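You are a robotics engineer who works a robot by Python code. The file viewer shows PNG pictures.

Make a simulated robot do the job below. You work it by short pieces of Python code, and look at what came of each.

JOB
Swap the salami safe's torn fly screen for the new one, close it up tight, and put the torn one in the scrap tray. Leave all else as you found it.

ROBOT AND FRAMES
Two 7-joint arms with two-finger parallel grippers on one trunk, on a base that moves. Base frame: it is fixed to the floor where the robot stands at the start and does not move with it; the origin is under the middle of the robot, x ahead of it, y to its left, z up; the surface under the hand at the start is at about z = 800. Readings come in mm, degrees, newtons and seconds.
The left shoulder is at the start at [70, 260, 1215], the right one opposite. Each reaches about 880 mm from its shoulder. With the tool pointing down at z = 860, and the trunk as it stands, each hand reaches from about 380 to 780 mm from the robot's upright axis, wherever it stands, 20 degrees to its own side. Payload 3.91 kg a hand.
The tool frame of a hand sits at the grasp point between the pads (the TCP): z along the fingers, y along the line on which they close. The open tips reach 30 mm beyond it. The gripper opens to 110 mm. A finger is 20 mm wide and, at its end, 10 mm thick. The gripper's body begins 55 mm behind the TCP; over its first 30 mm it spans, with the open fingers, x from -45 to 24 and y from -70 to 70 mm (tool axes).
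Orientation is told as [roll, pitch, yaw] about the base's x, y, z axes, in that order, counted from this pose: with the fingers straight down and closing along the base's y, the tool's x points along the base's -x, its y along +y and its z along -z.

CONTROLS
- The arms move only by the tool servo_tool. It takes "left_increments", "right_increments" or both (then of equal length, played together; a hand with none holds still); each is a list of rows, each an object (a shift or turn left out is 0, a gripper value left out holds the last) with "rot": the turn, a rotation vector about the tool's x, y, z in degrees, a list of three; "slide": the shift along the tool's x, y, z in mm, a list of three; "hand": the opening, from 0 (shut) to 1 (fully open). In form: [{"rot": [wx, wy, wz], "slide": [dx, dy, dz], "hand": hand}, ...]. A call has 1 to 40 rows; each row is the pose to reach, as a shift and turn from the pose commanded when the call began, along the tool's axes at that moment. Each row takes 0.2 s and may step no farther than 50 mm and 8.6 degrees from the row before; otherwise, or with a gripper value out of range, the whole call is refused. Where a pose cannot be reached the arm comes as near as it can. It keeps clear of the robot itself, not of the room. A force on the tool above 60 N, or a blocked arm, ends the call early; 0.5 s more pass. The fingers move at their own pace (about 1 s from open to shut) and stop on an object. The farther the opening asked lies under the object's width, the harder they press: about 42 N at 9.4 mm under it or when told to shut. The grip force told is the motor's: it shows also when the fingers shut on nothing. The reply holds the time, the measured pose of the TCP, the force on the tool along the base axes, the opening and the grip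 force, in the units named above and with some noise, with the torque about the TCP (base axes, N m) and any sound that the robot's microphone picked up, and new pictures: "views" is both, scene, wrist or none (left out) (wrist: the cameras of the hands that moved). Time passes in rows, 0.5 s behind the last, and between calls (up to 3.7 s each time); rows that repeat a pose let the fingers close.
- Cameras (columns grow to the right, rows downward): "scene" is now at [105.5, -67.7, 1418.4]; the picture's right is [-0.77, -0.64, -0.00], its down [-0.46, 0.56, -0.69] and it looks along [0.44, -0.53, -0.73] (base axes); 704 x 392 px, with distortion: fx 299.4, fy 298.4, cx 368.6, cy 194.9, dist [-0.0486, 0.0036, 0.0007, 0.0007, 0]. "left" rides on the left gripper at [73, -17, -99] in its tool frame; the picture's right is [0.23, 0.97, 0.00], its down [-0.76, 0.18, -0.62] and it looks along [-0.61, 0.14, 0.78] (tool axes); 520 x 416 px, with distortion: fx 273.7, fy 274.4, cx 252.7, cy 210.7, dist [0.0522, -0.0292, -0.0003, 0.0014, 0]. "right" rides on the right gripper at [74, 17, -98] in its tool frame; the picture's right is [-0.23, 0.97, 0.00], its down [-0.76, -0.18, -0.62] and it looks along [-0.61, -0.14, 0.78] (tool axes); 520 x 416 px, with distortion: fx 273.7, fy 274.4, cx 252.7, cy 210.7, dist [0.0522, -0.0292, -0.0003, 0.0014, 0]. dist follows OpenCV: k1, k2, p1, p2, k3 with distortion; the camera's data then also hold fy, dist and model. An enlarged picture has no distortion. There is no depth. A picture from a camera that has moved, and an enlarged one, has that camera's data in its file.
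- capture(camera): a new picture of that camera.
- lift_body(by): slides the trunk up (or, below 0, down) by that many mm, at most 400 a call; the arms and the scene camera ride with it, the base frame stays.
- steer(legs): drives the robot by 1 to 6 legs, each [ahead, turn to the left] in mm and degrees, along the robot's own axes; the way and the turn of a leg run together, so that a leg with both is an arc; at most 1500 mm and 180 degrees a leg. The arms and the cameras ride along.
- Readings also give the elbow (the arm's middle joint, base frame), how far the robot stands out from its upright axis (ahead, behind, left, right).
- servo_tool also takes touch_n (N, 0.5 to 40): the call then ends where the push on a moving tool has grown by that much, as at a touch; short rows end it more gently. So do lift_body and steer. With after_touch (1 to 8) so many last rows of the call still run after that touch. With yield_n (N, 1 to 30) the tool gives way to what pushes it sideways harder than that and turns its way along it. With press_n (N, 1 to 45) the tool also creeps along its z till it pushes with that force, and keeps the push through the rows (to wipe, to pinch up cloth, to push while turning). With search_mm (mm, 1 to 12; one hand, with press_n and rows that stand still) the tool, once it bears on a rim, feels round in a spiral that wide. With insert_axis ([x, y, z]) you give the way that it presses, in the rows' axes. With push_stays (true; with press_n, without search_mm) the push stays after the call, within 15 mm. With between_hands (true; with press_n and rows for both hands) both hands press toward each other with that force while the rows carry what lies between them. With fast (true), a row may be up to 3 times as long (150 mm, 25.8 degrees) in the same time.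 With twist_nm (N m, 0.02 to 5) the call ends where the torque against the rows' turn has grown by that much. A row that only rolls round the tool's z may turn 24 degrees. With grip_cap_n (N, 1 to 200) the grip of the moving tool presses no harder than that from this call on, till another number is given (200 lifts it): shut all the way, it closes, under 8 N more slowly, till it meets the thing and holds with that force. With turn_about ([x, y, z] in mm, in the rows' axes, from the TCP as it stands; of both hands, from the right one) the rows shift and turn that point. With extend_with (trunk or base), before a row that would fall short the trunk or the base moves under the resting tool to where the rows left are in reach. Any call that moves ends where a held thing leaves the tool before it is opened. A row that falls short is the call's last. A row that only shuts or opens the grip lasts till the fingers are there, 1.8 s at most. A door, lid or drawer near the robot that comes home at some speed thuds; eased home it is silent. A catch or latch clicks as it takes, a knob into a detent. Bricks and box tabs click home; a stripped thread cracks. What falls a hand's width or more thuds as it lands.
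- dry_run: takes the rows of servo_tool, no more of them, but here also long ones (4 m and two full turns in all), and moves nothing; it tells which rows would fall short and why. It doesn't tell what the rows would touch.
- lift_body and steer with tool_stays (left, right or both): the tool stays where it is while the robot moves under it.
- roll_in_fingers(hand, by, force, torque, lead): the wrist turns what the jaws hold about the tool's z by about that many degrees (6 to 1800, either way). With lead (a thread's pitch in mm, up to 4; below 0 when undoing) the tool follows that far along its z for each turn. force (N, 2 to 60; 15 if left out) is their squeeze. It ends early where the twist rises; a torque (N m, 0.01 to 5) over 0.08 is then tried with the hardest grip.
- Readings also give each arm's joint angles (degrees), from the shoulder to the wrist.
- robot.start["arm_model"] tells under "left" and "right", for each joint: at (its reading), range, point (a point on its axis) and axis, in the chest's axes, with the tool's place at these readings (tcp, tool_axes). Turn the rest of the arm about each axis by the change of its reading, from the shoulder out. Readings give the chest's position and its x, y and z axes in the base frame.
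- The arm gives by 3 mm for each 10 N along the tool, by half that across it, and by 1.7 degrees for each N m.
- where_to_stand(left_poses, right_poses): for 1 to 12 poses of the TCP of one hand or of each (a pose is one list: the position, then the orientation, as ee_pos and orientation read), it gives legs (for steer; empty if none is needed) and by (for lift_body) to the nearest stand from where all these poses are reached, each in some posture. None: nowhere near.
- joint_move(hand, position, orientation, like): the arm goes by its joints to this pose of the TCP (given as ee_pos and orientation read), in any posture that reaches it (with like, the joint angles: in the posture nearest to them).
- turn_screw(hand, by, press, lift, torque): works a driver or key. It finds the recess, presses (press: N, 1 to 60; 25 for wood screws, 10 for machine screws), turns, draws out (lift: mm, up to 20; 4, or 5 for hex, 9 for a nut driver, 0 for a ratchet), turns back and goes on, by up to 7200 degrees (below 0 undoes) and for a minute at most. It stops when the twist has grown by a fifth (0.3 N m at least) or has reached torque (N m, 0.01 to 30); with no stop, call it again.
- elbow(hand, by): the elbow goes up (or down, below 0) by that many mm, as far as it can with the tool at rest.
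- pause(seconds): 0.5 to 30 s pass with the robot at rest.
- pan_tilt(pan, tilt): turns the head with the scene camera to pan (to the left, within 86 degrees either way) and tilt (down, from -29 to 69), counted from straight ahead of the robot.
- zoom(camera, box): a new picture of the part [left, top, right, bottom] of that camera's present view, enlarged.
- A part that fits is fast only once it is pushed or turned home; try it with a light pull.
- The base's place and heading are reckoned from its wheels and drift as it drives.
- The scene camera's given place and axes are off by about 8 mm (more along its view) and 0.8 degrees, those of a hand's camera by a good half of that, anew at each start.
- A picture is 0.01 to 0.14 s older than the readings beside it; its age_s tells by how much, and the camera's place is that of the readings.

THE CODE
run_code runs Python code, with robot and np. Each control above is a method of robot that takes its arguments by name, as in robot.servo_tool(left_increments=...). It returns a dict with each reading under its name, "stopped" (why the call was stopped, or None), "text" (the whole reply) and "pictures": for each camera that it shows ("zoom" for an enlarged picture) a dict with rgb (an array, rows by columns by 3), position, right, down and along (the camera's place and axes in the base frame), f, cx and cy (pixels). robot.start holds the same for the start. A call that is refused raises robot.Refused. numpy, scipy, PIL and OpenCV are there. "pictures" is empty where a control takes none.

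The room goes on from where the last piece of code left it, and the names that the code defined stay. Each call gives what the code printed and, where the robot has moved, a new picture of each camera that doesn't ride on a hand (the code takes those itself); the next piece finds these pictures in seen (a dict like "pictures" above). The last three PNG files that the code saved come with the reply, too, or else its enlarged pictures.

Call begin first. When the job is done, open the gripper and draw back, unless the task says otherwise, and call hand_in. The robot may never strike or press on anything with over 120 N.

Request:
begin()

```text
The code runs in /workdir/runs/start0.
clock: 0.0
left_ee_pos: [311.5, -55.1, 1170.0]
left_orientation: [0.1, 0.0, 0.0]
left_ft_force: [0.7, -0.4, 0.6]
left_wrist_torque: [0.02, 0.02, 0.0]
left_opening: 109.9
left_grip_force: 0.1
left_joint angles: [125.0, -6.9, -78.2, 111.7, -81.8, 34.5, -145.0]
left_elbow: [371.5, 184.3, 1432.5]
right_ee_pos: [342.9, -531.3, 1102.5]
right_orientation: [0.0, 0.1, 0.0]
right_ft_force: [0.3, 0.2, 0.1]
right_wrist_torque: [0.03, -0.01, 0.03]
right_opening: 110.2
right_grip_force: 0.1
right_joint angles: [-2.2, 123.9, -1.6, 120.2, -68.1, 26.8, 125.7]
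right_elbow: [106.6, -576.1, 1421.8]
trunk travel left (down, up): [-725.0, 215.0]
robot x, y, heading: [2.6, 1.9, 0.1]
stands out: [455.0, 284.0, 323.0, 657.0]
chest position: [1.5, -0.6, 1215.6]
chest axes: [[1.0, 0.0, -0.0001], [0.0, 1.0, 0.0003], [0.0001, -0.0003, 1.0]]
head pan, tilt: [-50.6, 46.7]
at 0 s; pictures: scene
```

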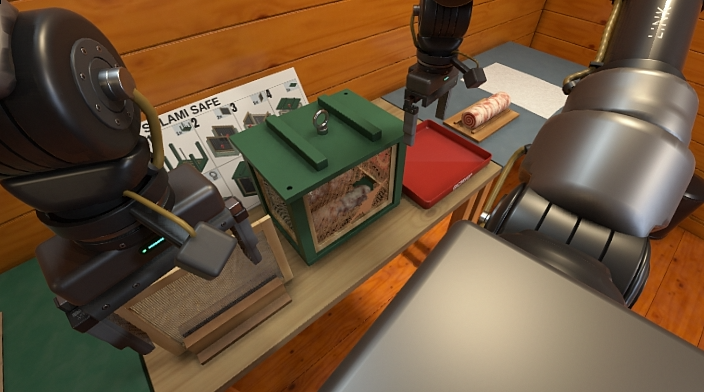

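```python
from PIL import Image
import json
print(robot.start.keys())
print(robot.start['arm_model'])
def save(p,name,s=1):
    im=Image.fromarray(p['rgb'])
    if s!=1: im=im.resize((int(im.width*s),int(im.height*s)),Image.LANCZOS)
    im.save(name)
z=robot.zoom(camera='scene',box=[130,60,320,220]); save(z['pictures']['zoom'],'a.png')
z=robot.zoom(camera='scene',box=[220,80,430,280]); save(z['pictures']['zoom'],'b.png')
l=robot.capture(camera='left'); r=robot.capture(camera='right')
Image.fromarray(np.hstack([l['pictures']['left']['rgb'],r['pictures']['right']['rgb']])).save('c.png')
print({k:v for k,v in l['pictures']['left'].items() if k!='rgb'})
print({k:v for k,v in z['pictures']['zoom'].items() if k!='rgb'})
```

```text
dict_keys(['stopped', 'text', 'clock', 'left_ee_pos', 'left_orientation', 'left_ft_force', 'left_wrist_torque', 'left_opening', 'left_grip_force', 'left_joint angles', 'left_elbow', 'right_ee_pos', 'right_orientation', 'right_ft_force', 'right_wrist_torque', 'right_opening', 'right_grip_force', 'right_joint angles', 'right_elbow', 'trunk travel left (down, up)', 'robot x, y, heading', 'stands out', 'chest position', 'chest axes', 'head pan, tilt', 'pictures', 'arm_model'])
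{'left': {'at': [125.04, -6.94, -78.15, 111.73, -81.76, 34.53, -145.04], 'range': [[-66.0, 170.0], [-23.0, 147.0], [-147.0, 147.0], [2.0, 144.0], [-84.0, 84.0], [-115.0, 115.0], [-172.0, 172.0]], 'point': [[69.9, 188.1, 0.0], [69.9, 260.5, 0.0], [162.1, 246.8, 64.7], [370.7, 184.7, 218.8], [275.6, -29.0, 209.1], [311.6, -54.2, 145.2], [311.5, -54.2, 90.2]], 'axis': [[0.0, -1.0, 0.0003], [-0.5742, 0.0002, 0.8187], [-0.8127, 0.1207, -0.57], [0.5417, -0.204, -0.8155], [-0.6755, 0.4718, -0.5667], [0.5728, 0.8197, -0.0003], [0.0002, 0.0002, 1.0]], 'slides': [False, False, False, False, False, False, False], 'tcp': [311.5, -54.2, -44.8], 'tool_axes': [[-1.0, -0.0002, 0.0002], [-0.0002, 1.0, -0.0002], [-0.0002, -0.0002, -1.0]]}, 'right': {'at': [-2.17, 123.91, -1.61, 120.22, -68.07, 26.81, 125.67], 'range': [[-66.0, 170.0], [-23.0, 147.0], [-147.0, 147.0], [2.0, 144.0], [-84.0, 84.0], [-115.0, 115.0], [-172.0, 172.0]], 'point': [[69.9, -187.5, 0.1], [69.9, -259.8, 0.2], [72.2, -354.0, 63.5], [108.8, -574.3, 209.3], [322.6, -503.0, 145.9], [343.0, -531.4, 76.8], [343.0, -531.4, 21.8]], 'axis': [[0.0, -1.0, 0.0003], [-0.9993, 0.0, 0.0377], [0.021, -0.8298, 0.5577], [0.0593, 0.5579, 0.8278], [0.5204, -0.7249, 0.4513], [0.8124, 0.5832, -0.0001], [0.0001, -0.0003, -1.0]], 'slides': [False, False, False, False, False, False, False], 'tcp': [343.0, -531.5, -113.2], 'tool_axes': [[-1.0, 0.0, -0.0001], [0.0, 1.0, -0.0003], [0.0001, -0.0003, -1.0]]}}
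{'position': array([ 238.6,  -71.5, 1268. ]), 'right': array([-2.269e-01,  9.739e-01, -3.000e-04]), 'down': array([0.7612, 0.1774, 0.6238]), 'along': array([ 0.6076,  0.1412, -0.7816]), 'f': 273.7, 'cx': 252.7, 'cy': 210.7, 'fy': 274.4, 'dist': array([ 0.0522, -0.0292, -0.0003,  0.0014,  0.    ]), 'model': 'radial', 'age_s': 0.023}
{'position': array([ 105.5,  -67.7, 1418.4]), 'right': array([-7.722e-01, -6.354e-01, -1.000e-04]), 'down': array([-0.4627,  0.5624, -0.6853]), 'along': array([ 0.4355, -0.5291, -0.7283]), 'f': 571.1, 'cx': 437.6, 'cy': 224.7, 'age_s': 0.017}
at 0 s; pictures: a.png, b.png, c.png
```

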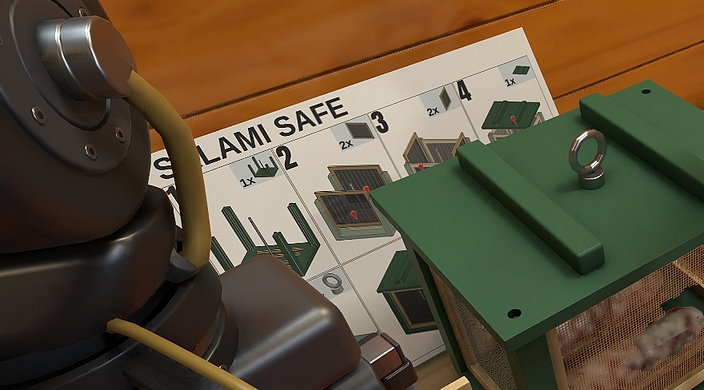

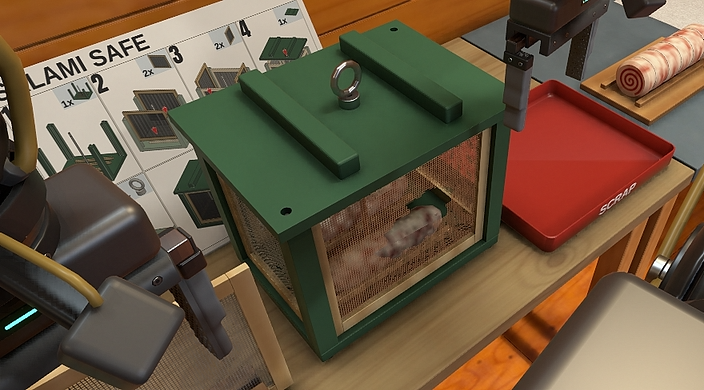

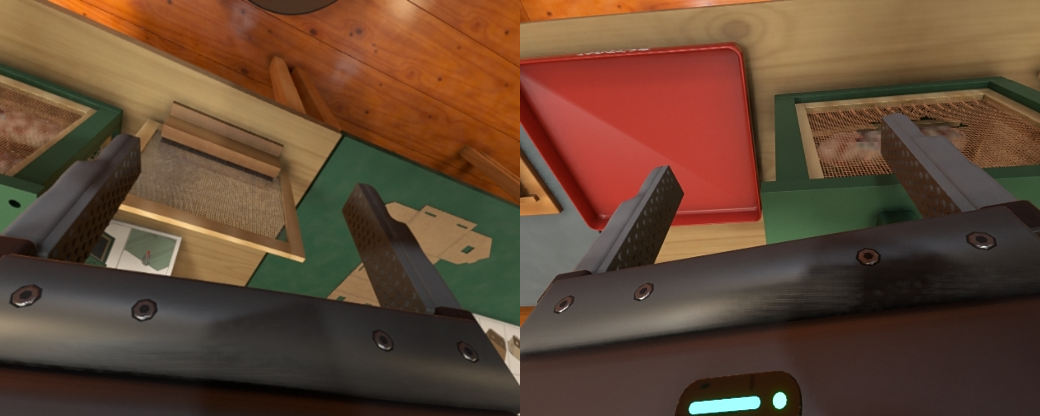

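```python
import cv2
from scipy.spatial.transform import Rotation as Rot
np.set_printoptions(precision=1,suppress=True)
R0=np.diag([-1.,1,-1])
def Rof(o): return Rot.from_euler('xyz',o,degrees=True).as_matrix()@R0
def Oof(R): return Rot.from_matrix(R@R0.T).as_euler('xyz',degrees=True)
def ray(p,u,v):
    if 'dist' in p and p['dist'] is not None:
        K=np.array([[p['f'],0,p['cx']],[0,p.get('fy',p['f']),p['cy']],[0,0,1]])
        x,y=cv2.undistortPointsIter(np.array([[[u,v]]],float),K,np.array(p['dist'],float),None,None,(3,100,1e-9))[0,0]
    else:
        x=(u-p['cx'])/p['f']; y=(v-p['cy'])/p.get('fy',p['f'])
    d=np.array(p['along'])+x*np.array(p['right'])+y*np.array(p['down'])
    return np.array(p['position'],float),d/np.linalg.norm(d)
def onz(p,u,v,z):
    o,d=ray(p,u,v); return o+d*(z-o[2])/d[2]
def onplane(p,u,v,P,n):
    o,d=ray(p,u,v); n=np.array(n,float); return o+d*((np.array(P)-o)@n)/(d@n)
def tri(*obs):
    A=np.zeros((3,3));b=np.zeros(3);rs=[]
    for p,u,v in obs:
        o,d=ray(p,u,v);M=np.eye(3)-np.outer(d,d);A+=M;b+=M@o;rs.append((o,M))
    X=np.linalg.solve(A,b)
    return X,np.array([np.linalg.norm(M@(X-o)) for o,M in rs])
def proj(p,X):
    X=np.atleast_2d(np.array(X,float))-np.array(p['position'])
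    c=np.stack([X@np.array(p['right']),X@np.array(p['down']),X@np.array(p['along'])],1)
    K=np.array([[p['f'],0,p['cx']],[0,p.get('fy',p['f']),p['cy']],[0,0,1]])
    d=np.array(p['dist'],float) if 'dist' in p else np.zeros(5)
    return cv2.projectPoints(c,np.zeros(3),np.zeros(3),K,d)[0][:,0]
S0=robot.start['pictures']['scene']
L0=l['pictures']['left'];Rr0=r['pictures']['right']
for n,(u,v) in dict(safeFL=(308,266),safeFR=(402,203),trayFL=(427,208),trayFR=(492,158),rackFL=(203,364),rackFR=(291,299),tableFR=(503,168),tfront=(230,385)).items():
    print(n,onz(S0,u,v,800))
for n,(u,v) in dict(roofFL=(286,197),roofBL=(229,138),roofBR=(348,89),roofFR=(408,127),eye=(322,130)).items():
    print(n,[onz(S0,u,v,z) for z in (1000,1030)])
print(tri((S0,290,187),(L0,14,203)))
```

```text
safeFL [ 439.4 -251.5  800. ]
safeFR [ 384.3 -551.8  800. ]
trayFL [ 321.  -580.2  800. ]
trayFR [ 271.3 -898.4  800. ]
rackFL [437.7  21.3 800. ]
rackFR [ 408.3 -172.9  800. ]
tableFR [ 224.2 -874.1  800. ]
tfront [368.3   7.7 800. ]
roofFL [array([ 474.3, -266.9, 1000. ]), array([ 447.9, -252.7, 1030. ])]
roofBL [array([ 730.7, -304.8, 1000. ]), array([ 685.9, -287.8, 1030. ])]
roofBR [array([ 672.1, -661.6, 1000. ]), array([ 631.5, -619. , 1030. ])]
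roofFR [array([ 426.9, -610.2, 1000. ]), array([ 403.9, -571.3, 1030. ])]
eye [array([ 580.8, -467.3, 1000. ]), array([ 546.7, -438.7, 1030. ])]
(array([ 456.6, -268.8, 1040.5]), array([3.3, 3.3]))
at 0 s; pictures: none, as the robot has not moved
```

```python
ST={}
def upd(r):
    for k,v in r.items():
        if k not in('pictures','text'): ST[k]=v
    return r
upd(robot.start)
def pose(h): return np.array(ST[h+'_ee_pos'],float),Rof(ST[h+'_orientation'])
def brief(r,h):
    print(h,'pos',np.array(r[h+'_ee_pos']),'ori',np.array(r[h+'_orientation']),'F',np.array(r[h+'_ft_force']),'T',r[h+'_wrist_torque'],'open',r[h+'_opening'],'grip',r[h+'_grip_force'],'stopped',r['stopped'])
    for ln in r['text'].split('\n'):
        if 'sound' in ln.lower() or 'heard' in ln.lower() or 'short' in ln.lower(): print('   >>',ln)
CMD={h:pose(h) for h in('left','right')}
def mkrows(h,P=None,R=None,step=25,astep=6,hand=None,extra=0,base=None):
    p0,Rc=base if base is not None else pose(h)
    P=p0 if P is None else np.array(P,float); R=Rc if R is None else R
    d=Rc.T@(P-p0); w=Rot.from_matrix(Rc.T@R).as_rotvec(degrees=True)
    n=int(max(1,np.ceil(np.linalg.norm(d)/step),np.ceil(np.linalg.norm(w)/astep)))
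    rows=[]
    for i in list(range(1,n+1))+[n]*extra:
        row={'slide':[float(x) for x in d*i/n],'rot':[float(x) for x in w*i/n]}
        if hand is not None: row['hand']=hand
        rows.append(row)
    return rows
def mv(h,P=None,R=None,step=25,astep=6,hand=None,extra=0,quiet=False,**kw):
    rows=mkrows(h,P,R,step,astep,hand,extra)
    assert len(rows)<=40,len(rows)
    r=upd(robot.servo_tool(**{h+'_increments':rows},**kw))
    if not quiet: brief(r,h)
    return r
def dry(h,P=None,R=None):
    r=robot.dry_run(**{h+'_increments':mkrows(h,P,R,45,8)})
    print(r['text'])
dry('left',[340,250,1200])
```

```text
every row is in reach
at 0 s; pictures: scene
```

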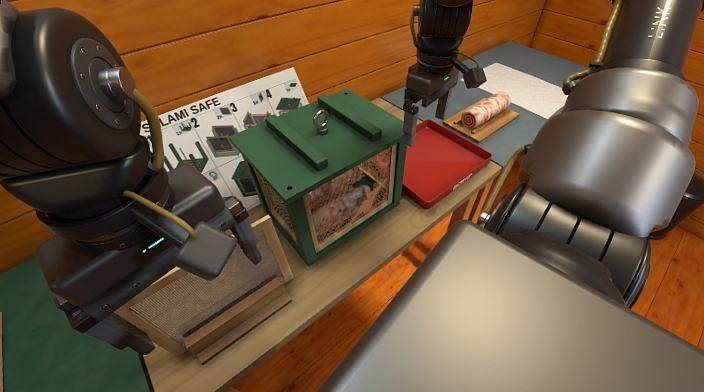

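```python
r=mv('left',[340,250,1200],step=35)
print(r['left_joint angles'],r['left_elbow'])
r=upd(robot.pan_tilt(pan=-20,tilt=40)); S1=r['pictures']['scene']
```

```text
left pos [ 341.   249.4 1198.9] ori [0.1 0.  0. ] F [-0.3  0.6 -0.3] T [0.03, 0.0, -0.02] open 109.9 grip 0.1 stopped None
[138.2, 42.1, -92.2, 137.0, -83.2, 46.4, -172.9] [274.4, 494.1, 1439.1]
at 4 s; pictures: scene
```

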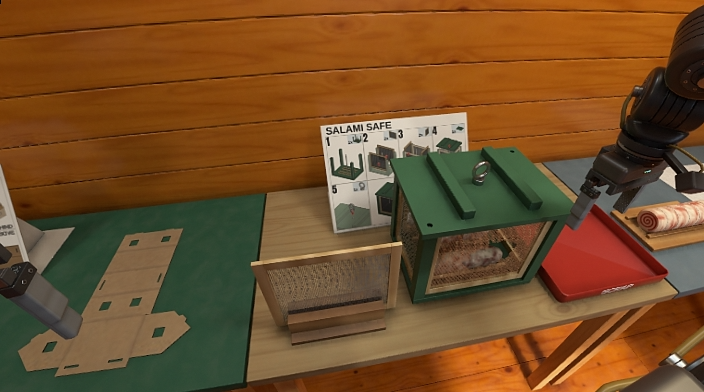

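```python
def zm(cam,box,name=None):
    z=robot.zoom(camera=cam,box=box)['pictures']['zoom']
    if name: save(z,name)
    return z
Z1=zm('scene',[315,115,475,205],'a.png')
Z2=zm('scene',[315,165,435,240],'b.png')
Z3=zm('scene',[235,225,425,355],'c.png')
```

```text
at 4 s; pictures: a.png, b.png, c.png
```

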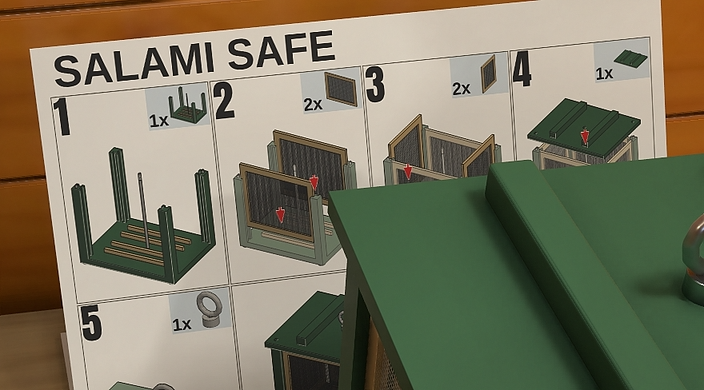

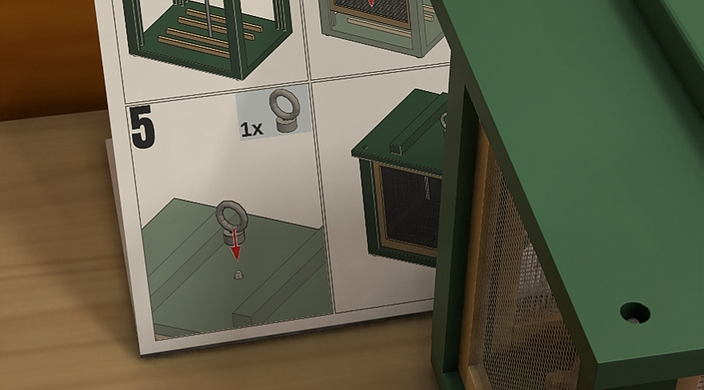

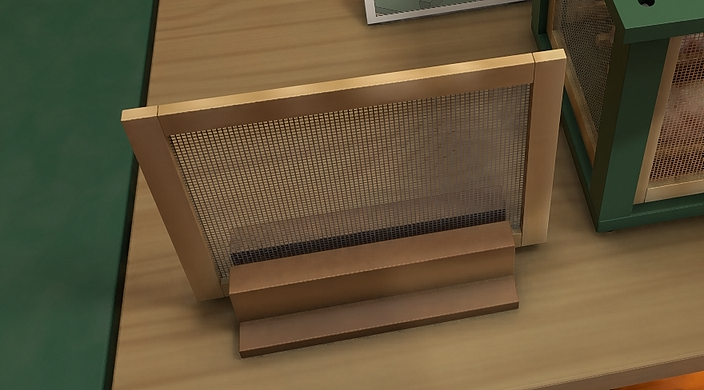

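```python
r=upd(robot.lift_body(by=170)); brief(r,'right'); brief(r,'left')
ims=[]
for pan,tilt in[(-85,45),(-35,45),(40,45),(0,69)]:
    r=upd(robot.pan_tilt(pan=pan,tilt=tilt)); ims.append(r['pictures']['scene'])
S2=ims[1]
Image.fromarray(np.vstack([np.hstack([ims[0]['rgb'],ims[1]['rgb']]),np.hstack([ims[2]['rgb'],ims[3]['rgb']])])).save('a.png')
print(r['text'])
```

```text
right pos [ 343.8 -532.7 1270.5] ori [0.  0.1 0. ] F [-0.4  1.2  0.7] T [-0.02, 0.0, -0.01] open 110.2 grip 0.0 stopped None
left pos [ 339.6  249.5 1368.7] ori [0.1 0.  0. ] F [ 0.1 -0.6  0.2] T [0.0, -0.01, 0.01] open 109.9 grip 0.0 stopped None
clock: 13.2
left_ee_pos: [339.3, 249.6, 1369.2]
left_orientation: [0.1, 0.0, 0.0]
left_ft_force: [0.6, -0.6, -0.9]
left_wrist_torque: [0.01, 0.01, -0.01]
left_opening: 109.9
left_grip_force: 0.0
left_joint angles: [137.9, 42.0, -91.3, 136.9, -83.8, 46.7, -172.9]
left_elbow: [273.4, 490.5, 1604.8]
right_ee_pos: [343.7, -532.9, 1270.8]
right_orientation: [0.0, 0.1, 0.0]
right_ft_force: [-0.3, 0.3, -0.5]
right_wrist_torque: [0.01, 0.0, 0.03]
right_opening: 110.2
right_grip_force: 0.1
right_joint angles: [-2.1, 124.1, -1.6, 120.2, -68.0, 27.0, 125.7]
right_elbow: [107.9, -576.0, 1592.9]
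trunk travel left (down, up): [-895.0, 45.0]
robot x, y, heading: [2.6, 1.9, 0.1]
stands out: [397.0, 284.0, 556.0, 656.0]
chest position: [-0.4, -0.3, 1383.8]
chest axes: [[1.0, 0.0, -0.0001], [0.0, 1.0, 0.0001], [0.0001, -0.0001, 1.0]]
head pan, tilt: [0.2, 68.7]
at 13 s; pictures: scene, a.png
```

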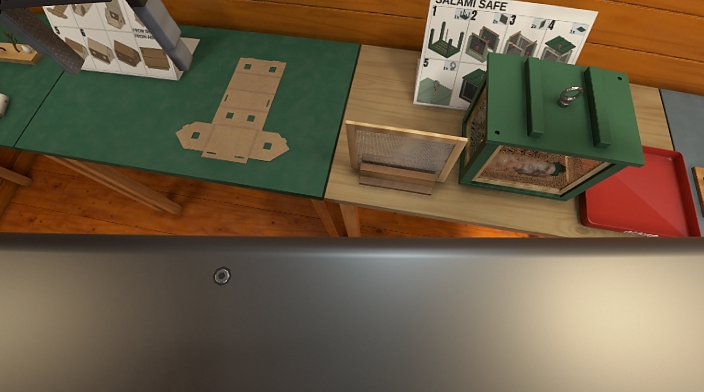

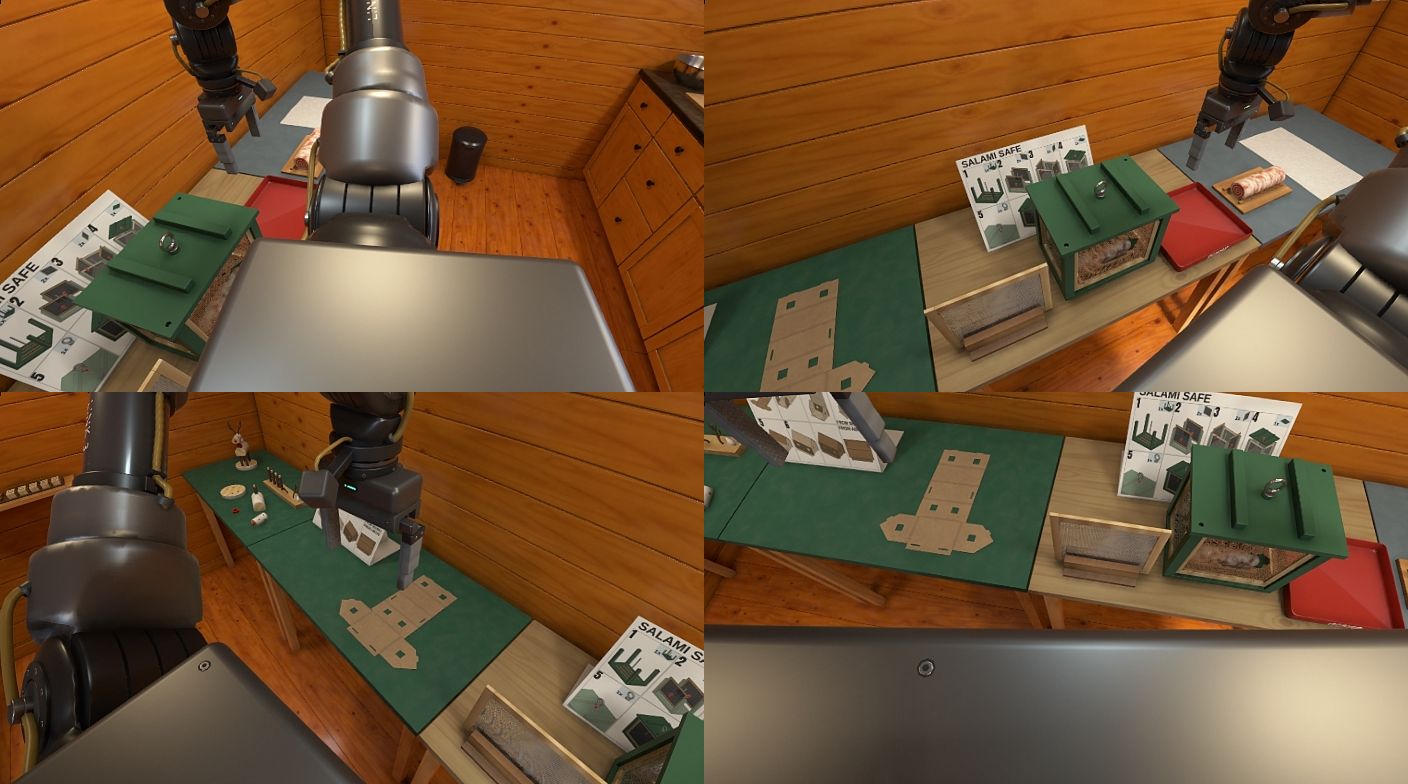

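```python
S3=ims[3]
a=onz(S3,324,197,800); b=onz(S3,20,148,800); c=onz(S3,575,233,800); d=onz(S3,360,43,800)
print(a,b,c,d, np.degrees(np.arctan2(*(b-c)[[0,1]])))
for n,(u,v) in dict(roofFL=(487,141),roofBL=(489,53),roofBR=(627,72),roofFR=(643,166),eye=(568,102)).items():
    print(n,[onz(S3,u,v,z) for z in (1030,1040,1050)])
print(onz(S3,459,184,800))
print(tri((S3,487,141),(S0,286,197),(S1,422,236)))
print(tri((S3,643,166),(S0,408,127),(S1,571,213)))
print(onz(ims[0],585,180,0),onz(ims[0],630,370,0))
```

```text
[398.5 121.8 800. ] [ 561.3 1093.9  800. ] [ 298.1 -545.4  800. ] [968.6  32.1 800. ] 9.124383962150285
roofFL [array([ 435.4, -242.4, 1030. ]), array([ 429.3, -237.8, 1040. ]), array([ 423.1, -233.3, 1050. ])]
roofBL [array([ 679.7, -284.7, 1030. ]), array([ 669. , -279.3, 1040. ]), array([ 658.2, -273.9, 1050. ])]
roofBR [array([ 632.5, -613.2, 1030. ]), array([ 622.6, -601.6, 1040. ]), array([ 612.7, -590. , 1050. ])]
roofFR [array([ 381.2, -562.4, 1030. ]), array([ 376.1, -551.8, 1040. ]), array([ 370.9, -541.1, 1050. ])]
eye [array([ 538.9, -441.2, 1030. ]), array([ 530.7, -432.8, 1040. ]), array([ 522.6, -424.5, 1050. ])]
[ 438.1 -249.3  800. ]
(array([ 417.9, -230.9, 1062. ]), array([3.2, 5.9, 3.5]))
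(array([ 366.4, -510.2, 1071.9]), array([ 9.6,  4.8, 10.7]))
[-1538.6 -1999.4     0. ] [-1183.1  -574.6    -0. ]
at 13 s; pictures: none, as the robot has not moved
```

```python
r=upd(robot.pan_tilt(pan=0,tilt=50))
r=upd(robot.steer(legs=[[-120,0],[0,-99.2],[305,0],[0,90],[100,0]]))
print(r['text']); S4=r['pictures']['scene']
```

```text
clock: 26.8
left_ee_pos: [302.7, -111.2, 1370.9]
left_orientation: [0.0, 0.0, -9.0]
left_ft_force: [0.1, -0.4, -0.3]
left_wrist_torque: [0.0, -0.05, 0.01]
left_opening: 109.9
left_grip_force: 0.1
left_joint angles: [137.8, 42.1, -91.2, 136.9, -84.0, 46.7, -173.0]
left_elbow: [277.3, 137.2, 1605.8]
right_ee_pos: [183.6, -885.3, 1271.4]
right_orientation: [0.0, -0.1, -9.0]
right_ft_force: [0.0, 1.3, 0.6]
right_wrist_torque: [-0.03, -0.04, 0.01]
right_opening: 110.2
right_grip_force: 0.1
right_joint angles: [-2.2, 124.1, -1.6, 120.0, -68.0, 27.1, 125.6]
right_elbow: [-54.4, -892.1, 1593.2]
trunk travel left (down, up): [-893.0, 47.0]
robot x, y, heading: [-69.6, -304.2, -8.9]
stands out: [396.0, 284.0, 556.0, 656.0]
chest position: [-72.9, -305.4, 1382.6]
chest axes: [[0.9878, -0.156, 0.0011], [0.156, 0.9878, 0.0002], [-0.0011, 0.0, 1.0]]
head pan, tilt: [-0.1, 49.9]
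at 27 s; pictures: scene
```

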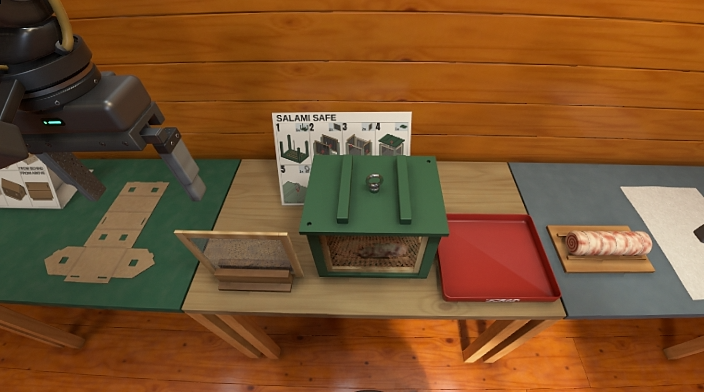

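```python
WO=np.array([-70.,-304.,0]); WR=Rot.from_euler('z',-9,degrees=True).as_matrix()
def toW(P): return WR.T@(np.array(P,float)-WO)
def frW(P): return WR@np.array(P,float)+WO
def Wp(p):
    q=dict(p); q['position']=toW(p['position'])
    for k in('right','down','along'): q[k]=WR.T@np.array(p[k],float)
    return q
def wpose(h):
    p,R=pose(h); return toW(p),WR.T@R
def brief(r,h):
    p=toW(r[h+'_ee_pos']); o=Oof(WR.T@Rof(r[h+'_orientation']))
    print(h,'W',p,'ori',o,'F',WR.T@np.array(r[h+'_ft_force']),'T',[round(x,2) for x in (WR.T@np.array(r[h+'_wrist_torque'])).tolist()],'open',r[h+'_opening'],'grip',r[h+'_grip_force'],'stopped',r['stopped'])
    for ln in r['text'].split('\n'):
        if any(w in ln.lower() for w in('sound','heard','short','mean','microph')): print('   >>',ln)
def wm(h,P=None,o=None,**kw):
    return mv(h,None if P is None else frW(P),None if o is None else WR@(Rof(o) if np.ndim(o)==1 else o),**kw)
def wdry(h,P=None,o=None): dry(h,None if P is None else frW(P),None if o is None else WR@(Rof(o) if np.ndim(o)==1 else o))
def cap(c,name=None,s=1):
    p=Wp(robot.capture(camera=c)['pictures'][c])
    if name: save(p,name,s)
    return p
def zm(cam,box,name=None):
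    z=Wp(robot.zoom(camera=cam,box=[int(round(b)) for b in box])['pictures']['zoom'])
    if name: save(z,name)
    return z
S4=Wp(S4)
Z4=zm('scene',[260,145,500,290],'a.png')
Z5=zm('scene',[335,160,415,205],'b.png')
Z6=zm('scene',[305,225,445,290],'c.png')
print(S4['position'],wpose('left')[0],wpose('right')[0])
print(tri((S4,299,233),(Wp(S3),487,141),(Wp(S0),286,197),(Wp(S1),422,236)))
print(tri((S4,448,235),(Wp(S3),643,166),(Wp(S0),408,127),(Wp(S1),571,213)))
print(onz(S4,318,277,800),onz(S4,426,279,800),onz(S4,182,310,800),onz(S4,565,319,800))
```

```text
[ 131.2   -2.7 1582.2] [ 338.   248.7 1370.9] [ 341.4 -534.5 1271.4]
(array([ 477.2,  144.8, 1052.1]), array([3.3, 3.3, 6.1, 3.8]))
(array([ 486.3, -170.7, 1039.4]), array([ 8.9,  8.1, 10.5, 10.5]))
[490.9 138.2 800. ] [ 484.8 -161.9  800. ] [393.9 488.8 800. ] [ 370.  -509.9  800. ]
at 27 s; pictures: a.png, b.png, c.png
```

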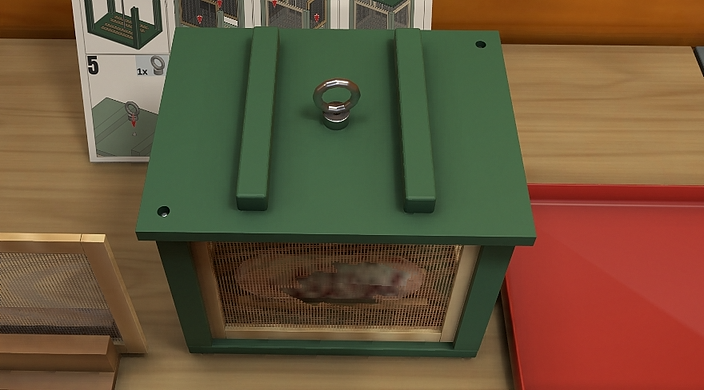

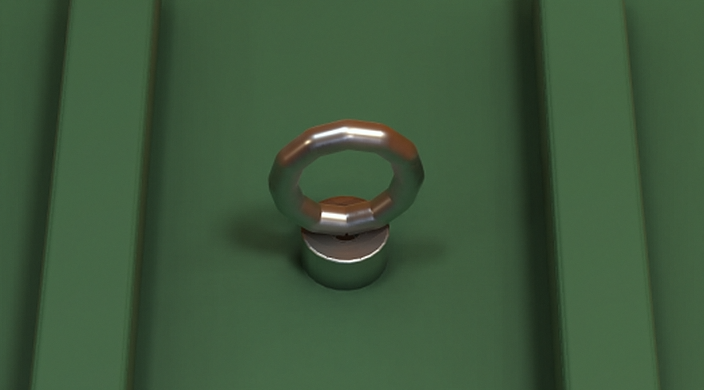

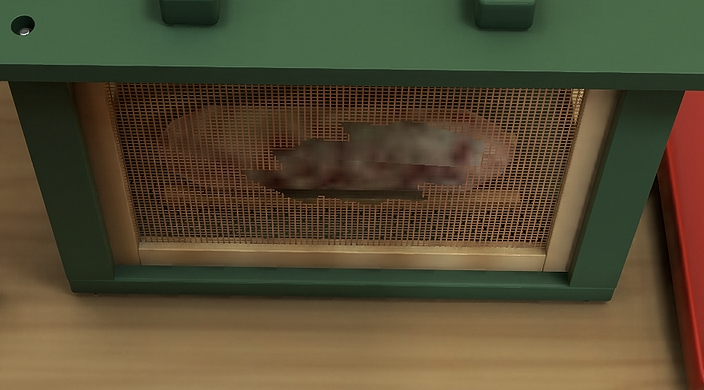

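```python
wdry('right',[430,-60,1250],[0,0,0])
r=wm('right',[430,-60,1250],[0,0,0],step=35,extra=1); print(r['right_joint angles'],toW(r['right_elbow']))
A1=cap('right','a.png',2)
```

```text
right hand would fall short: row 6, 7, 8, 9, 10, 11 (row 6: joint 2, 7 at its end (1 is at the shoulder); short by 35.0 mm and 0.0 degrees; another posture of the arm reaches the last pose; with extend_with the robot looks for a place from which the rows are in reach)
right W [ 385.  -313.8 1260.7] ori [0.2 0.1 0.4] F [ 0.2  0.  -0.3] T [0.05, 0.01, -0.01] open 110.2 grip 0.1 stopped None
   >> right hand out of reach, approached as far as the arm can: row 7 (row 7: joint 2, 7 at its end (1 is at the shoulder); short by 17.0 mm and 0.0 degrees)
[-27.0, 146.3, 27.9, 134.9, -45.0, 24.0, 172.3] [ 242.3 -460.5 1659.8]
at 30 s; pictures: scene, a.png
```

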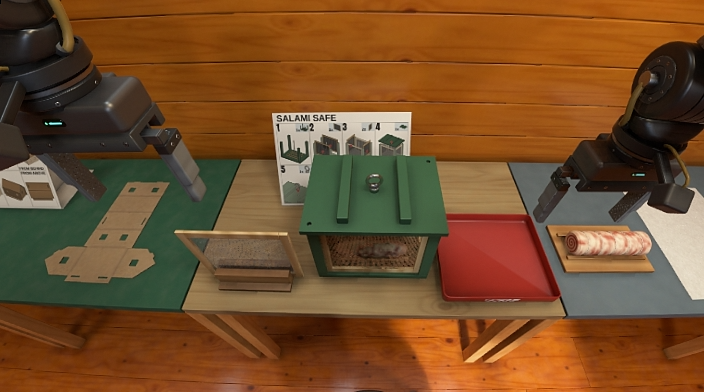

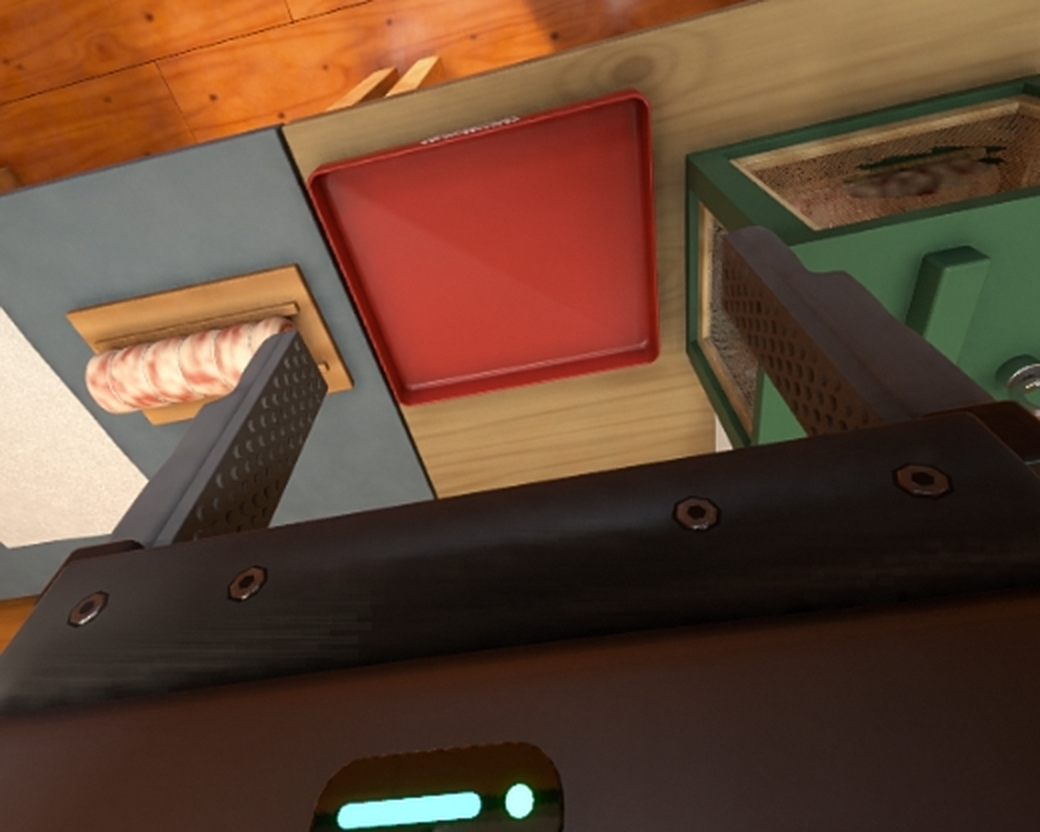

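```python
from scipy.optimize import least_squares
AM=robot.start['arm_model']
def fk(h,q,full=False):
    m=AM[h]; R=np.eye(3); t=np.zeros(3); pts=[]
    for i in range(7):
        a=np.array(m['axis'][i]);a=a/np.linalg.norm(a);p=np.array(m['point'][i])
        pts.append(R@p+t)
        Ri=Rot.from_rotvec(a*np.radians(q[i]-m['at'][i])).as_matrix()
        t=R@(p-Ri@p)+t; R=R@Ri
    P=R@np.array(m['tcp'])+t; Rt=R@np.array(m['tool_axes']).T
    return (P,Rt,np.array(pts)) if full else (P,Rt)
def chest():
    return toW(ST['chest position']), WR.T@np.array(ST['chest axes']).T
for h in('left','right'):
    P,R=fk(h,ST[h+'_joint angles']); c,C=chest()
    print(h,c+C@P,Oof(C@R),wpose(h)[0], C)
def ik(h,P,R,q0,cz=None,cx=0,wmid=0.0):
    c=np.array([cx,0,chest()[0][2] if cz is None else cz]); rg=np.array(AM[h]['range']); mid=rg.mean(1); hw=(rg[:,1]-rg[:,0])/2
    def f(q):
        p,Rt=fk(h,q)
        return np.r_[p+c-P,Rot.from_matrix(Rt@R.T).as_rotvec(degrees=True)*5,wmid*((q-mid)/hw)**3,0.002*(q-q0)]
    s=least_squares(f,np.clip(q0,rg[:,0]+.01,rg[:,1]-.01),bounds=(rg[:,0],rg[:,1]),max_nfev=60)
    e=np.linalg.norm(s.fun[:6]); return s.x,e,np.min(np.minimum(s.x-rg[:,0],rg[:,1]-s.x))
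rng=np.random.default_rng(0)
def sols(h,P,o,cz=None,cx=0,n=14):
    rg=np.array(AM[h]['range']); out=[]
    for i in range(n):
        q,e,m=ik(h,np.array(P,float),Rof(o) if np.ndim(o)==1 else o,rng.uniform(rg[:,0],rg[:,1]),cz,cx,1.0)
        if e<1 and not any(np.abs(q-x[0]).max()<25 for x in out): out.append((q,m))
    for q,m in sorted(out,key=lambda x:-x[1]): print('  ',h,P,o if np.ndim(o)==1 else '',q.round(0),'margin %.0f'%m,'elbow',(fk(h,q,True)[2][3]+[cx,0,chest()[0][2] if cz is None else cz]).round(0))
    if not out: print('   none',h,P,o)
    return out
import time;t=time.time()
for o in([0,0,0],[0,0,90],[0,0,-90]):
    sols('right',[600,-12,1075],o)
print(time.time()-t)
```

```text
left [ 337.   246.6 1368.6] [0.1 0.  0. ] [ 338.8  247.6 1369.3] [[ 1. -0.  0.]
 [ 0.  1. -0.]
 [-0.  0.  1.]]
right [ 385.  -313.2 1261.5] [0.3 0.1 0.4] [ 385.  -313.8 1260.7] [[ 1. -0.  0.]
 [ 0.  1. -0.]
 [-0.  0.  1.]]
   right [600, -12, 1075] [0, 0, 0] [  94.   -8. -114.   56.  -71.   17.  156.] margin 13 elbow [ 441. -181. 1400.]
   right [600, -12, 1075] [0, 0, 90] [  97.   -8. -121.   59.  -65.   23.   71.] margin 15 elbow [ 439. -178. 1416.]
   right [600, -12, 1075] [0, 0, -90] [  98.   -9. -123.   59.  -64.   23. -109.] margin 14 elbow [ 439. -177. 1418.]
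4.572602033615112
at 30 s; pictures: none, as the robot has not moved
```

```python
for cz in(1215,1380):
    print('cz',cz)
    for h,P,o in[('right',[600,-12,1075],[0,0,0]),('right',[503,-12,1030],[0,0,90]),('right',[503,-12,1270],[0,0,90]),('left',[600,50,1060],[0,0,0]),('left',[503,-12,1030],[0,0,-90]),('left',[503,-12,1270],[0,0,-90]),('left',[470,270,1010],[0,0,-90])]:
        sols(h,P,o,cz,n=12)
```

```text
cz 1215
   right [600, -12, 1075] [0, 0, 0] [ 116.   -9. -122.   61.  -71.   40.  159.] margin 13 elbow [ 409. -174. 1363.]
   right [503, -12, 1030] [0, 0, 90] [ 117.   -1. -116.   94.  -61.   26.   95.] margin 22 elbow [ 411. -224. 1377.]
   right [503, -12, 1270] [0, 0, 90] [ 146.   -7. -126.   76.  -62.   64.   81.] margin 16 elbow [ 292. -187. 1514.]
   left [600, 50, 1060] [0, 0, 0] [ 115.   -3. -119.   68.  -71.   34.  159.] margin 13 elbow [ 419.  216. 1359.]
   left [503, -12, 1030] [0, 0, -90] [ 117.   -5. -116.   90.  -62.   27.   95.] margin 18 elbow [ 410.  202. 1372.]
   left [503, -12, 1270] [0, 0, -90] [ 146.  -11. -128.   73.  -59.   67.   84.] margin 12 elbow [ 289.  164. 1510.]
   left [470, 270, 1010] [0, 0, -90] [ 119.   36. -122.  118.  -67.   14.   78.] margin 17 elbow [ 357.  464. 1357.]
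   left [470, 270, 1010] [0, 0, -90] [-55. 147.  48. 119. -58.  15.  79.] margin 0 elbow [ 353.  448. 1385.]
   left [470, 270, 1010] [0, 0, -90] [132. -23. 147. 120.  41.  17.  95.] margin 0 elbow [ 352.  128. 1432.]
cz 1380
   right [600, -12, 1075] [0, 0, 0] [  95.   -8. -114.   56.  -72.   18.  156.] margin 12 elbow [ 441. -182. 1399.]
   right [503, -12, 1030] [0, 0, 90] [  94.   -2. -116.   86.  -64.    6.   88.] margin 20 elbow [ 447. -219. 1394.]
   right [503, -12, 1270] [0, 0, 90] [ 127.   -1. -116.   92.  -61.   36.   94.] margin 22 elbow [ 381. -224. 1595.]
   left [600, 50, 1060] [0, 0, 0] [  94.   -2. -114.   62.  -71.   14.  155.] margin 13 elbow [ 447.  221. 1392.]
   left [503, -12, 1030] [0, 0, -90] [  94.   -6. -116.   82.  -65.    7.   88.] margin 17 elbow [ 444.  196. 1391.]
   left [503, -12, 1270] [0, 0, -90] [ 126.   -5. -115.   88.  -62.   37.   94.] margin 18 elbow [ 381.  202. 1590.]
   left [470, 270, 1010] [0, 0, -90] [  93.   37. -118.  109.  -64.   -6.   71.] margin 20 elbow [ 391.  464. 1381.]
   left [470, 270, 1010] [0, 0, -90] [107. -23. 146. 111.  39.  -1. 100.] margin 0 elbow [ 418.  130. 1458.]
at 30 s; pictures: none, as the robot has not moved
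```

```python
print('screen top',tri((S4,174,231),(Wp(S1),251,263),(Wp(S3),346,121)),tri((S4,288,233),(Wp(S1),402,242),(Wp(S3),467,138)))
print('tray',[onz(S4,u,v,822) for u,v in[(444,300),(561,300),(530,214),(445,214)]])
print('sheet',onz(S4,282,205,800),'card',onz(S4,155,258,800),onz(S4,168,183,800),'back',onz(S4,243,160,800),onz(S4,508,162,800))
for cx,dy in((0,0),(50,0),(50,-80)):
    print('cx',cx,dy)
    for h,P,o in[('right',[470,280,1010],[0,0,90]),('right',[470,280,1270],[0,0,90]),('left',[600,50,1060],[0,0,0]),('right',[450,-350,860],Rot.from_euler('y',-75,degrees=True).as_matrix()@Rof([0,0,90]))]:
        sols(h,[P[0],P[1]+dy,P[2]],o,1350,cx,n=10)
```

```text
screen top (array([ 493.3,  434.3, 1028.3]), array([0.6, 1.8, 1.5])) (array([ 495.5,  177. , 1021.8]), array([2.1, 2.4, 1.8]))
tray [array([ 416.8, -197. ,  822. ]), array([ 412.1, -504.8,  822. ]), array([ 692.1, -517.9,  822. ]), array([ 693. , -244.3,  822. ])]
sheet [746.9 286.1 800. ] card [545.6 632.4 800. ] [848.5 724.5 800. ] back [967.1 478.8 800. ] [ 955.3 -534.3  800. ]
cx 0 0
   none right [470, 280, 1010] [0, 0, 90]
   none right [470, 280, 1270] [0, 0, 90]
   left [600, 50, 1060] [0, 0, 0] [  98.   -1. -114.   65.  -71.   17.  157.] margin 13 elbow [ 446.  223. 1388.]
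   right [450, -350, 860]  [-14.  35. -34.  99.  33.  -8. -60.] margin 45 elbow [  18. -464. 1035.]
   right [450, -350, 860]  [  3.  46. -68.  97.  56. -16. -48.] margin 28 elbow [  95. -512. 1068.]
   right [450, -350, 860]  [-20.   5.  14. 100. -13.  -5. -83.] margin 28 elbow [ -29. -297.  985.]
   right [450, -350, 860]  [  59.   -9.  140.   97.   52. -112.   77.] margin 3 elbow [ 382. -219. 1138.]
cx 50 0
   none right [470, 280, 1010] [0, 0, 90]
   none right [470, 280, 1270] [0, 0, 90]
   left [600, 50, 1060] [0, 0, 0] [  99.    3. -112.   82.  -70.   12.  169.] margin 3 elbow [ 496.  252. 1398.]
   left [600, 50, 1060] [0, 0, 0] [ 115.   -8. -146.   88.  -31.   26. -172.] margin 0 elbow [ 468.  189. 1484.]
   right [450, -350, 860]  [-19.  38. -38. 103.  41.  -6. -60.] margin 41 elbow [  41. -480. 1051.]
   right [450, -350, 860]  [-27.  24. -13. 104.  17.  -2. -70.] margin 39 elbow [ -12. -409. 1027.]
cx 50 -80
   none right [470, 200, 1010] [0, 0, 90]
   none right [470, 200, 1270] [0, 0, 90]
   left [600, -30, 1060] [0, 0, 0] [  98.   -9. -111.   68.  -72.   15.  168.] margin 4 elbow [ 487.  171. 1387.]
   right [450, -430, 860]  [-17.  50. -43.  97.  45.  -3. -45.] margin 39 elbow [  63. -534. 1094.]
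   right [450, -430, 860]  [-25.  10.  24.  99. -22.   2. -77.] margin 33 elbow [ -10. -336. 1002.]
   right [450, -430, 860]  [-15.  -4.  48.  97. -48.  -5. -89.] margin 19 elbow [  43. -257.  978.]
at 30 s; pictures: none, as the robot has not moved
```

```python
def jm(h,P,o,like=None):
    R=WR@(Rof(o) if np.ndim(o)==1 else o)
    kw={} if like is None else {'like':[float(x) for x in like]}
    r=upd(robot.joint_move(hand=h,position=[float(x) for x in frW(P)],orientation=[float(x) for x in Oof(R)],**kw)); brief(r,h); print('   q',r[h+'_joint angles'],'elbow',toW(r[h+'_elbow']))
    return r
q,e,m=ik('right',np.array([520,-230,1280.]),Rof([0,0,90]),np.array([120,10,-116,95,-60,30,90.]),wmid=1);print(q,e,m)
try:
    r=jm('right',[520,-230,1280],[0,0,90],q)
except robot.Refused as ex: print(ex)
A1=cap('right','a.png',2)
```

```text
[ 130.6   25.7 -125.2  103.8  -66.4   31.3   73.4] 0.002250645681824152 17.61255965485209
it found no way there; nothing moved
at 30 s; pictures: scene, a.png
```

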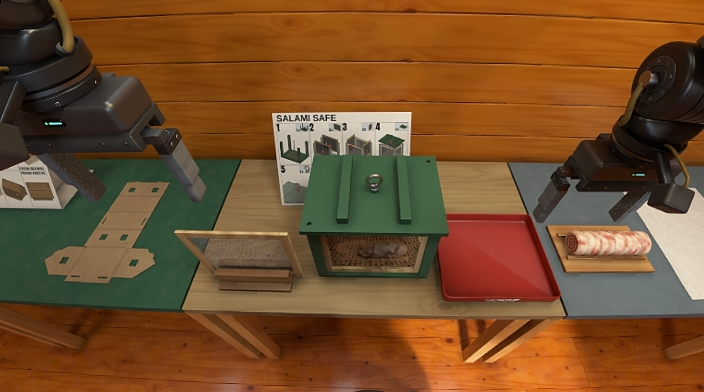

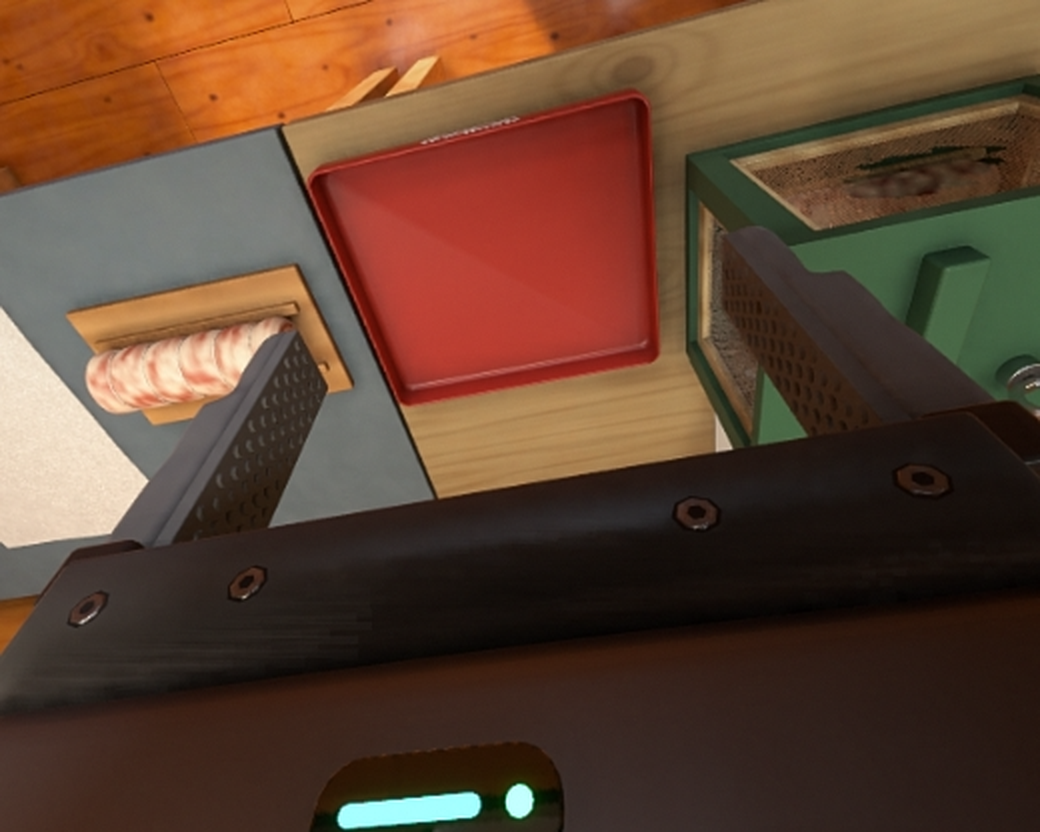

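```python
r=wm('right',[340,-640,1170],[0,0,20],step=35,extra=1); print(r['right_joint angles'],toW(r['right_elbow']))
for P in([340,-640,1170],[420,-560,1170],[480,-480,1200]):
    q,e,m=ik('right',np.array(P,float),Rof([0,0,40]),np.array([100,60,-100,110,-70,10,90.]),wmid=1);print(P,q,e,m)
```

```text
right W [ 339.5 -639.1 1171.8] ori [ 0.2  0.2 19.7] F [-0.9 -0.5  0.3] T [0.03, 0.02, 0.01] open 110.2 grip 0.0 stopped None
[-5.9, 111.2, -11.6, 102.1, -68.4, 17.1, 84.6] [ 111.7 -618.7 1510.5]
[340, -640, 1170] [ 141.4   79.9 -147.    91.6  -84.     8.3   57.9] 43.65590558567734 1.4210854715202004e-14
[420, -560, 1170] [ 130.2   71.8 -133.5  100.8  -83.2   10.6   75. ] 0.007384584558528276 0.7553813687576962
[480, -480, 1200] [ 128.4   57.  -133.6  100.8  -76.4   17.6   88.2] 0.004236591510545281 7.630316472628223
at 33 s; pictures: scene
```

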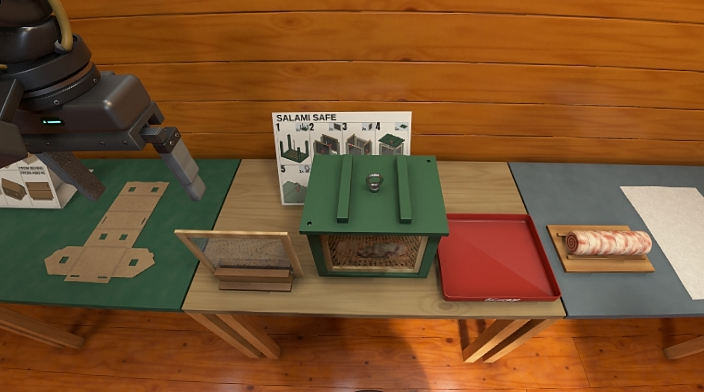

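```python
q,e,m=ik('right',np.array([450,-530,1150.]),Rof([0,0,40]),np.array([100,60,-100,110,-70,10,90.]),wmid=1);print(q,e,m)
try:
    r=jm('right',[450,-530,1150],[0,0,40],q)
except robot.Refused as ex: print(ex)
```

```text
[ 122.    66.5 -130.    99.7  -78.    10.3   80. ] 0.004984231684705634 6.026161983251754
right W [ 450.  -528.8 1149.2] ori [ 0.1 -0.2 39.9] F [0.7 0.6 0.3] T [0.0, -0.03, 0.02] open 110.2 grip 0.0 stopped None
   q [123.2, 65.7, -132.6, 100.0, -76.0, 10.9, 80.9] elbow [ 232.6 -596.9 1465.9]
at 38 s; pictures: scene
```

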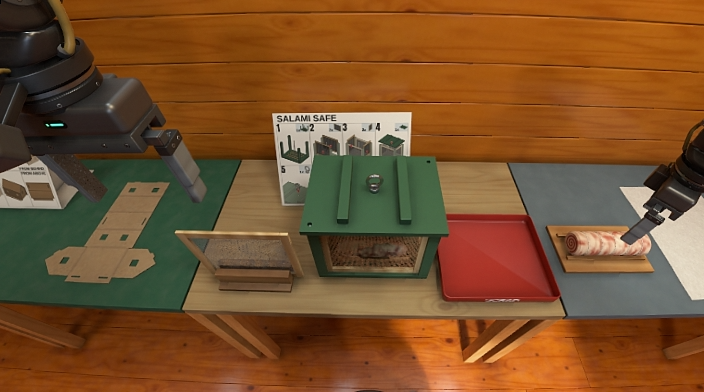

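```python
def st(h): print('   q',ST[h+'_joint angles'],'elbow',toW(ST[h+'_elbow']),'chest z',ST['chest position'][2])
r=wm('right',[600,-200,1200],[0,0,90],step=30,extra=1); st('right')
A1=cap('right','a.png',2)
r=wm('right',[600,-60,1200],[0,0,90],step=30,extra=1); st('right')
A2=cap('right','b.png',2)
r=wm('right',[560,-30,1200],[0,0,10],step=30,extra=1); st('right')
A3=cap('right','c.png',2)
```

```text
right W [ 598.1 -201.9 1199. ] ori [ 0.1  0.2 89.9] F [ 0.  -0.3  0.2] T [-0.01, -0.02, -0.01] open 110.2 grip 0.0 stopped None
   q [114.9, 16.4, -124.2, 81.9, -67.2, 27.2, 63.8] elbow [ 411.1 -344.5 1526.2] chest z 1384.5
right W [ 602.3  -60.5 1200.2] ori [ 0.1 -0.1 90.4] F [-0.8  0.3  0. ] T [0.01, -0.03, 0.01] open 110.2 grip 0.0 stopped None
   q [112.3, -1.5, -121.0, 69.0, -68.1, 32.0, 70.1] elbow [ 426.1 -225.8 1512. ] chest z 1384.1
right W [ 559.2  -27.8 1201.2] ori [-0.3 -0.2  9.7] F [ 0.5 -0.9 -0.7] T [0.01, 0.03, -0.02] open 110.2 grip 0.1 stopped None
   q [110.3, -0.9, -109.8, 76.8, -75.3, 24.2, 157.5] elbow [ 425.9 -226.7 1505.2] chest z 1382.3
at 46 s; pictures: scene, a.png, b.png, c.png
```

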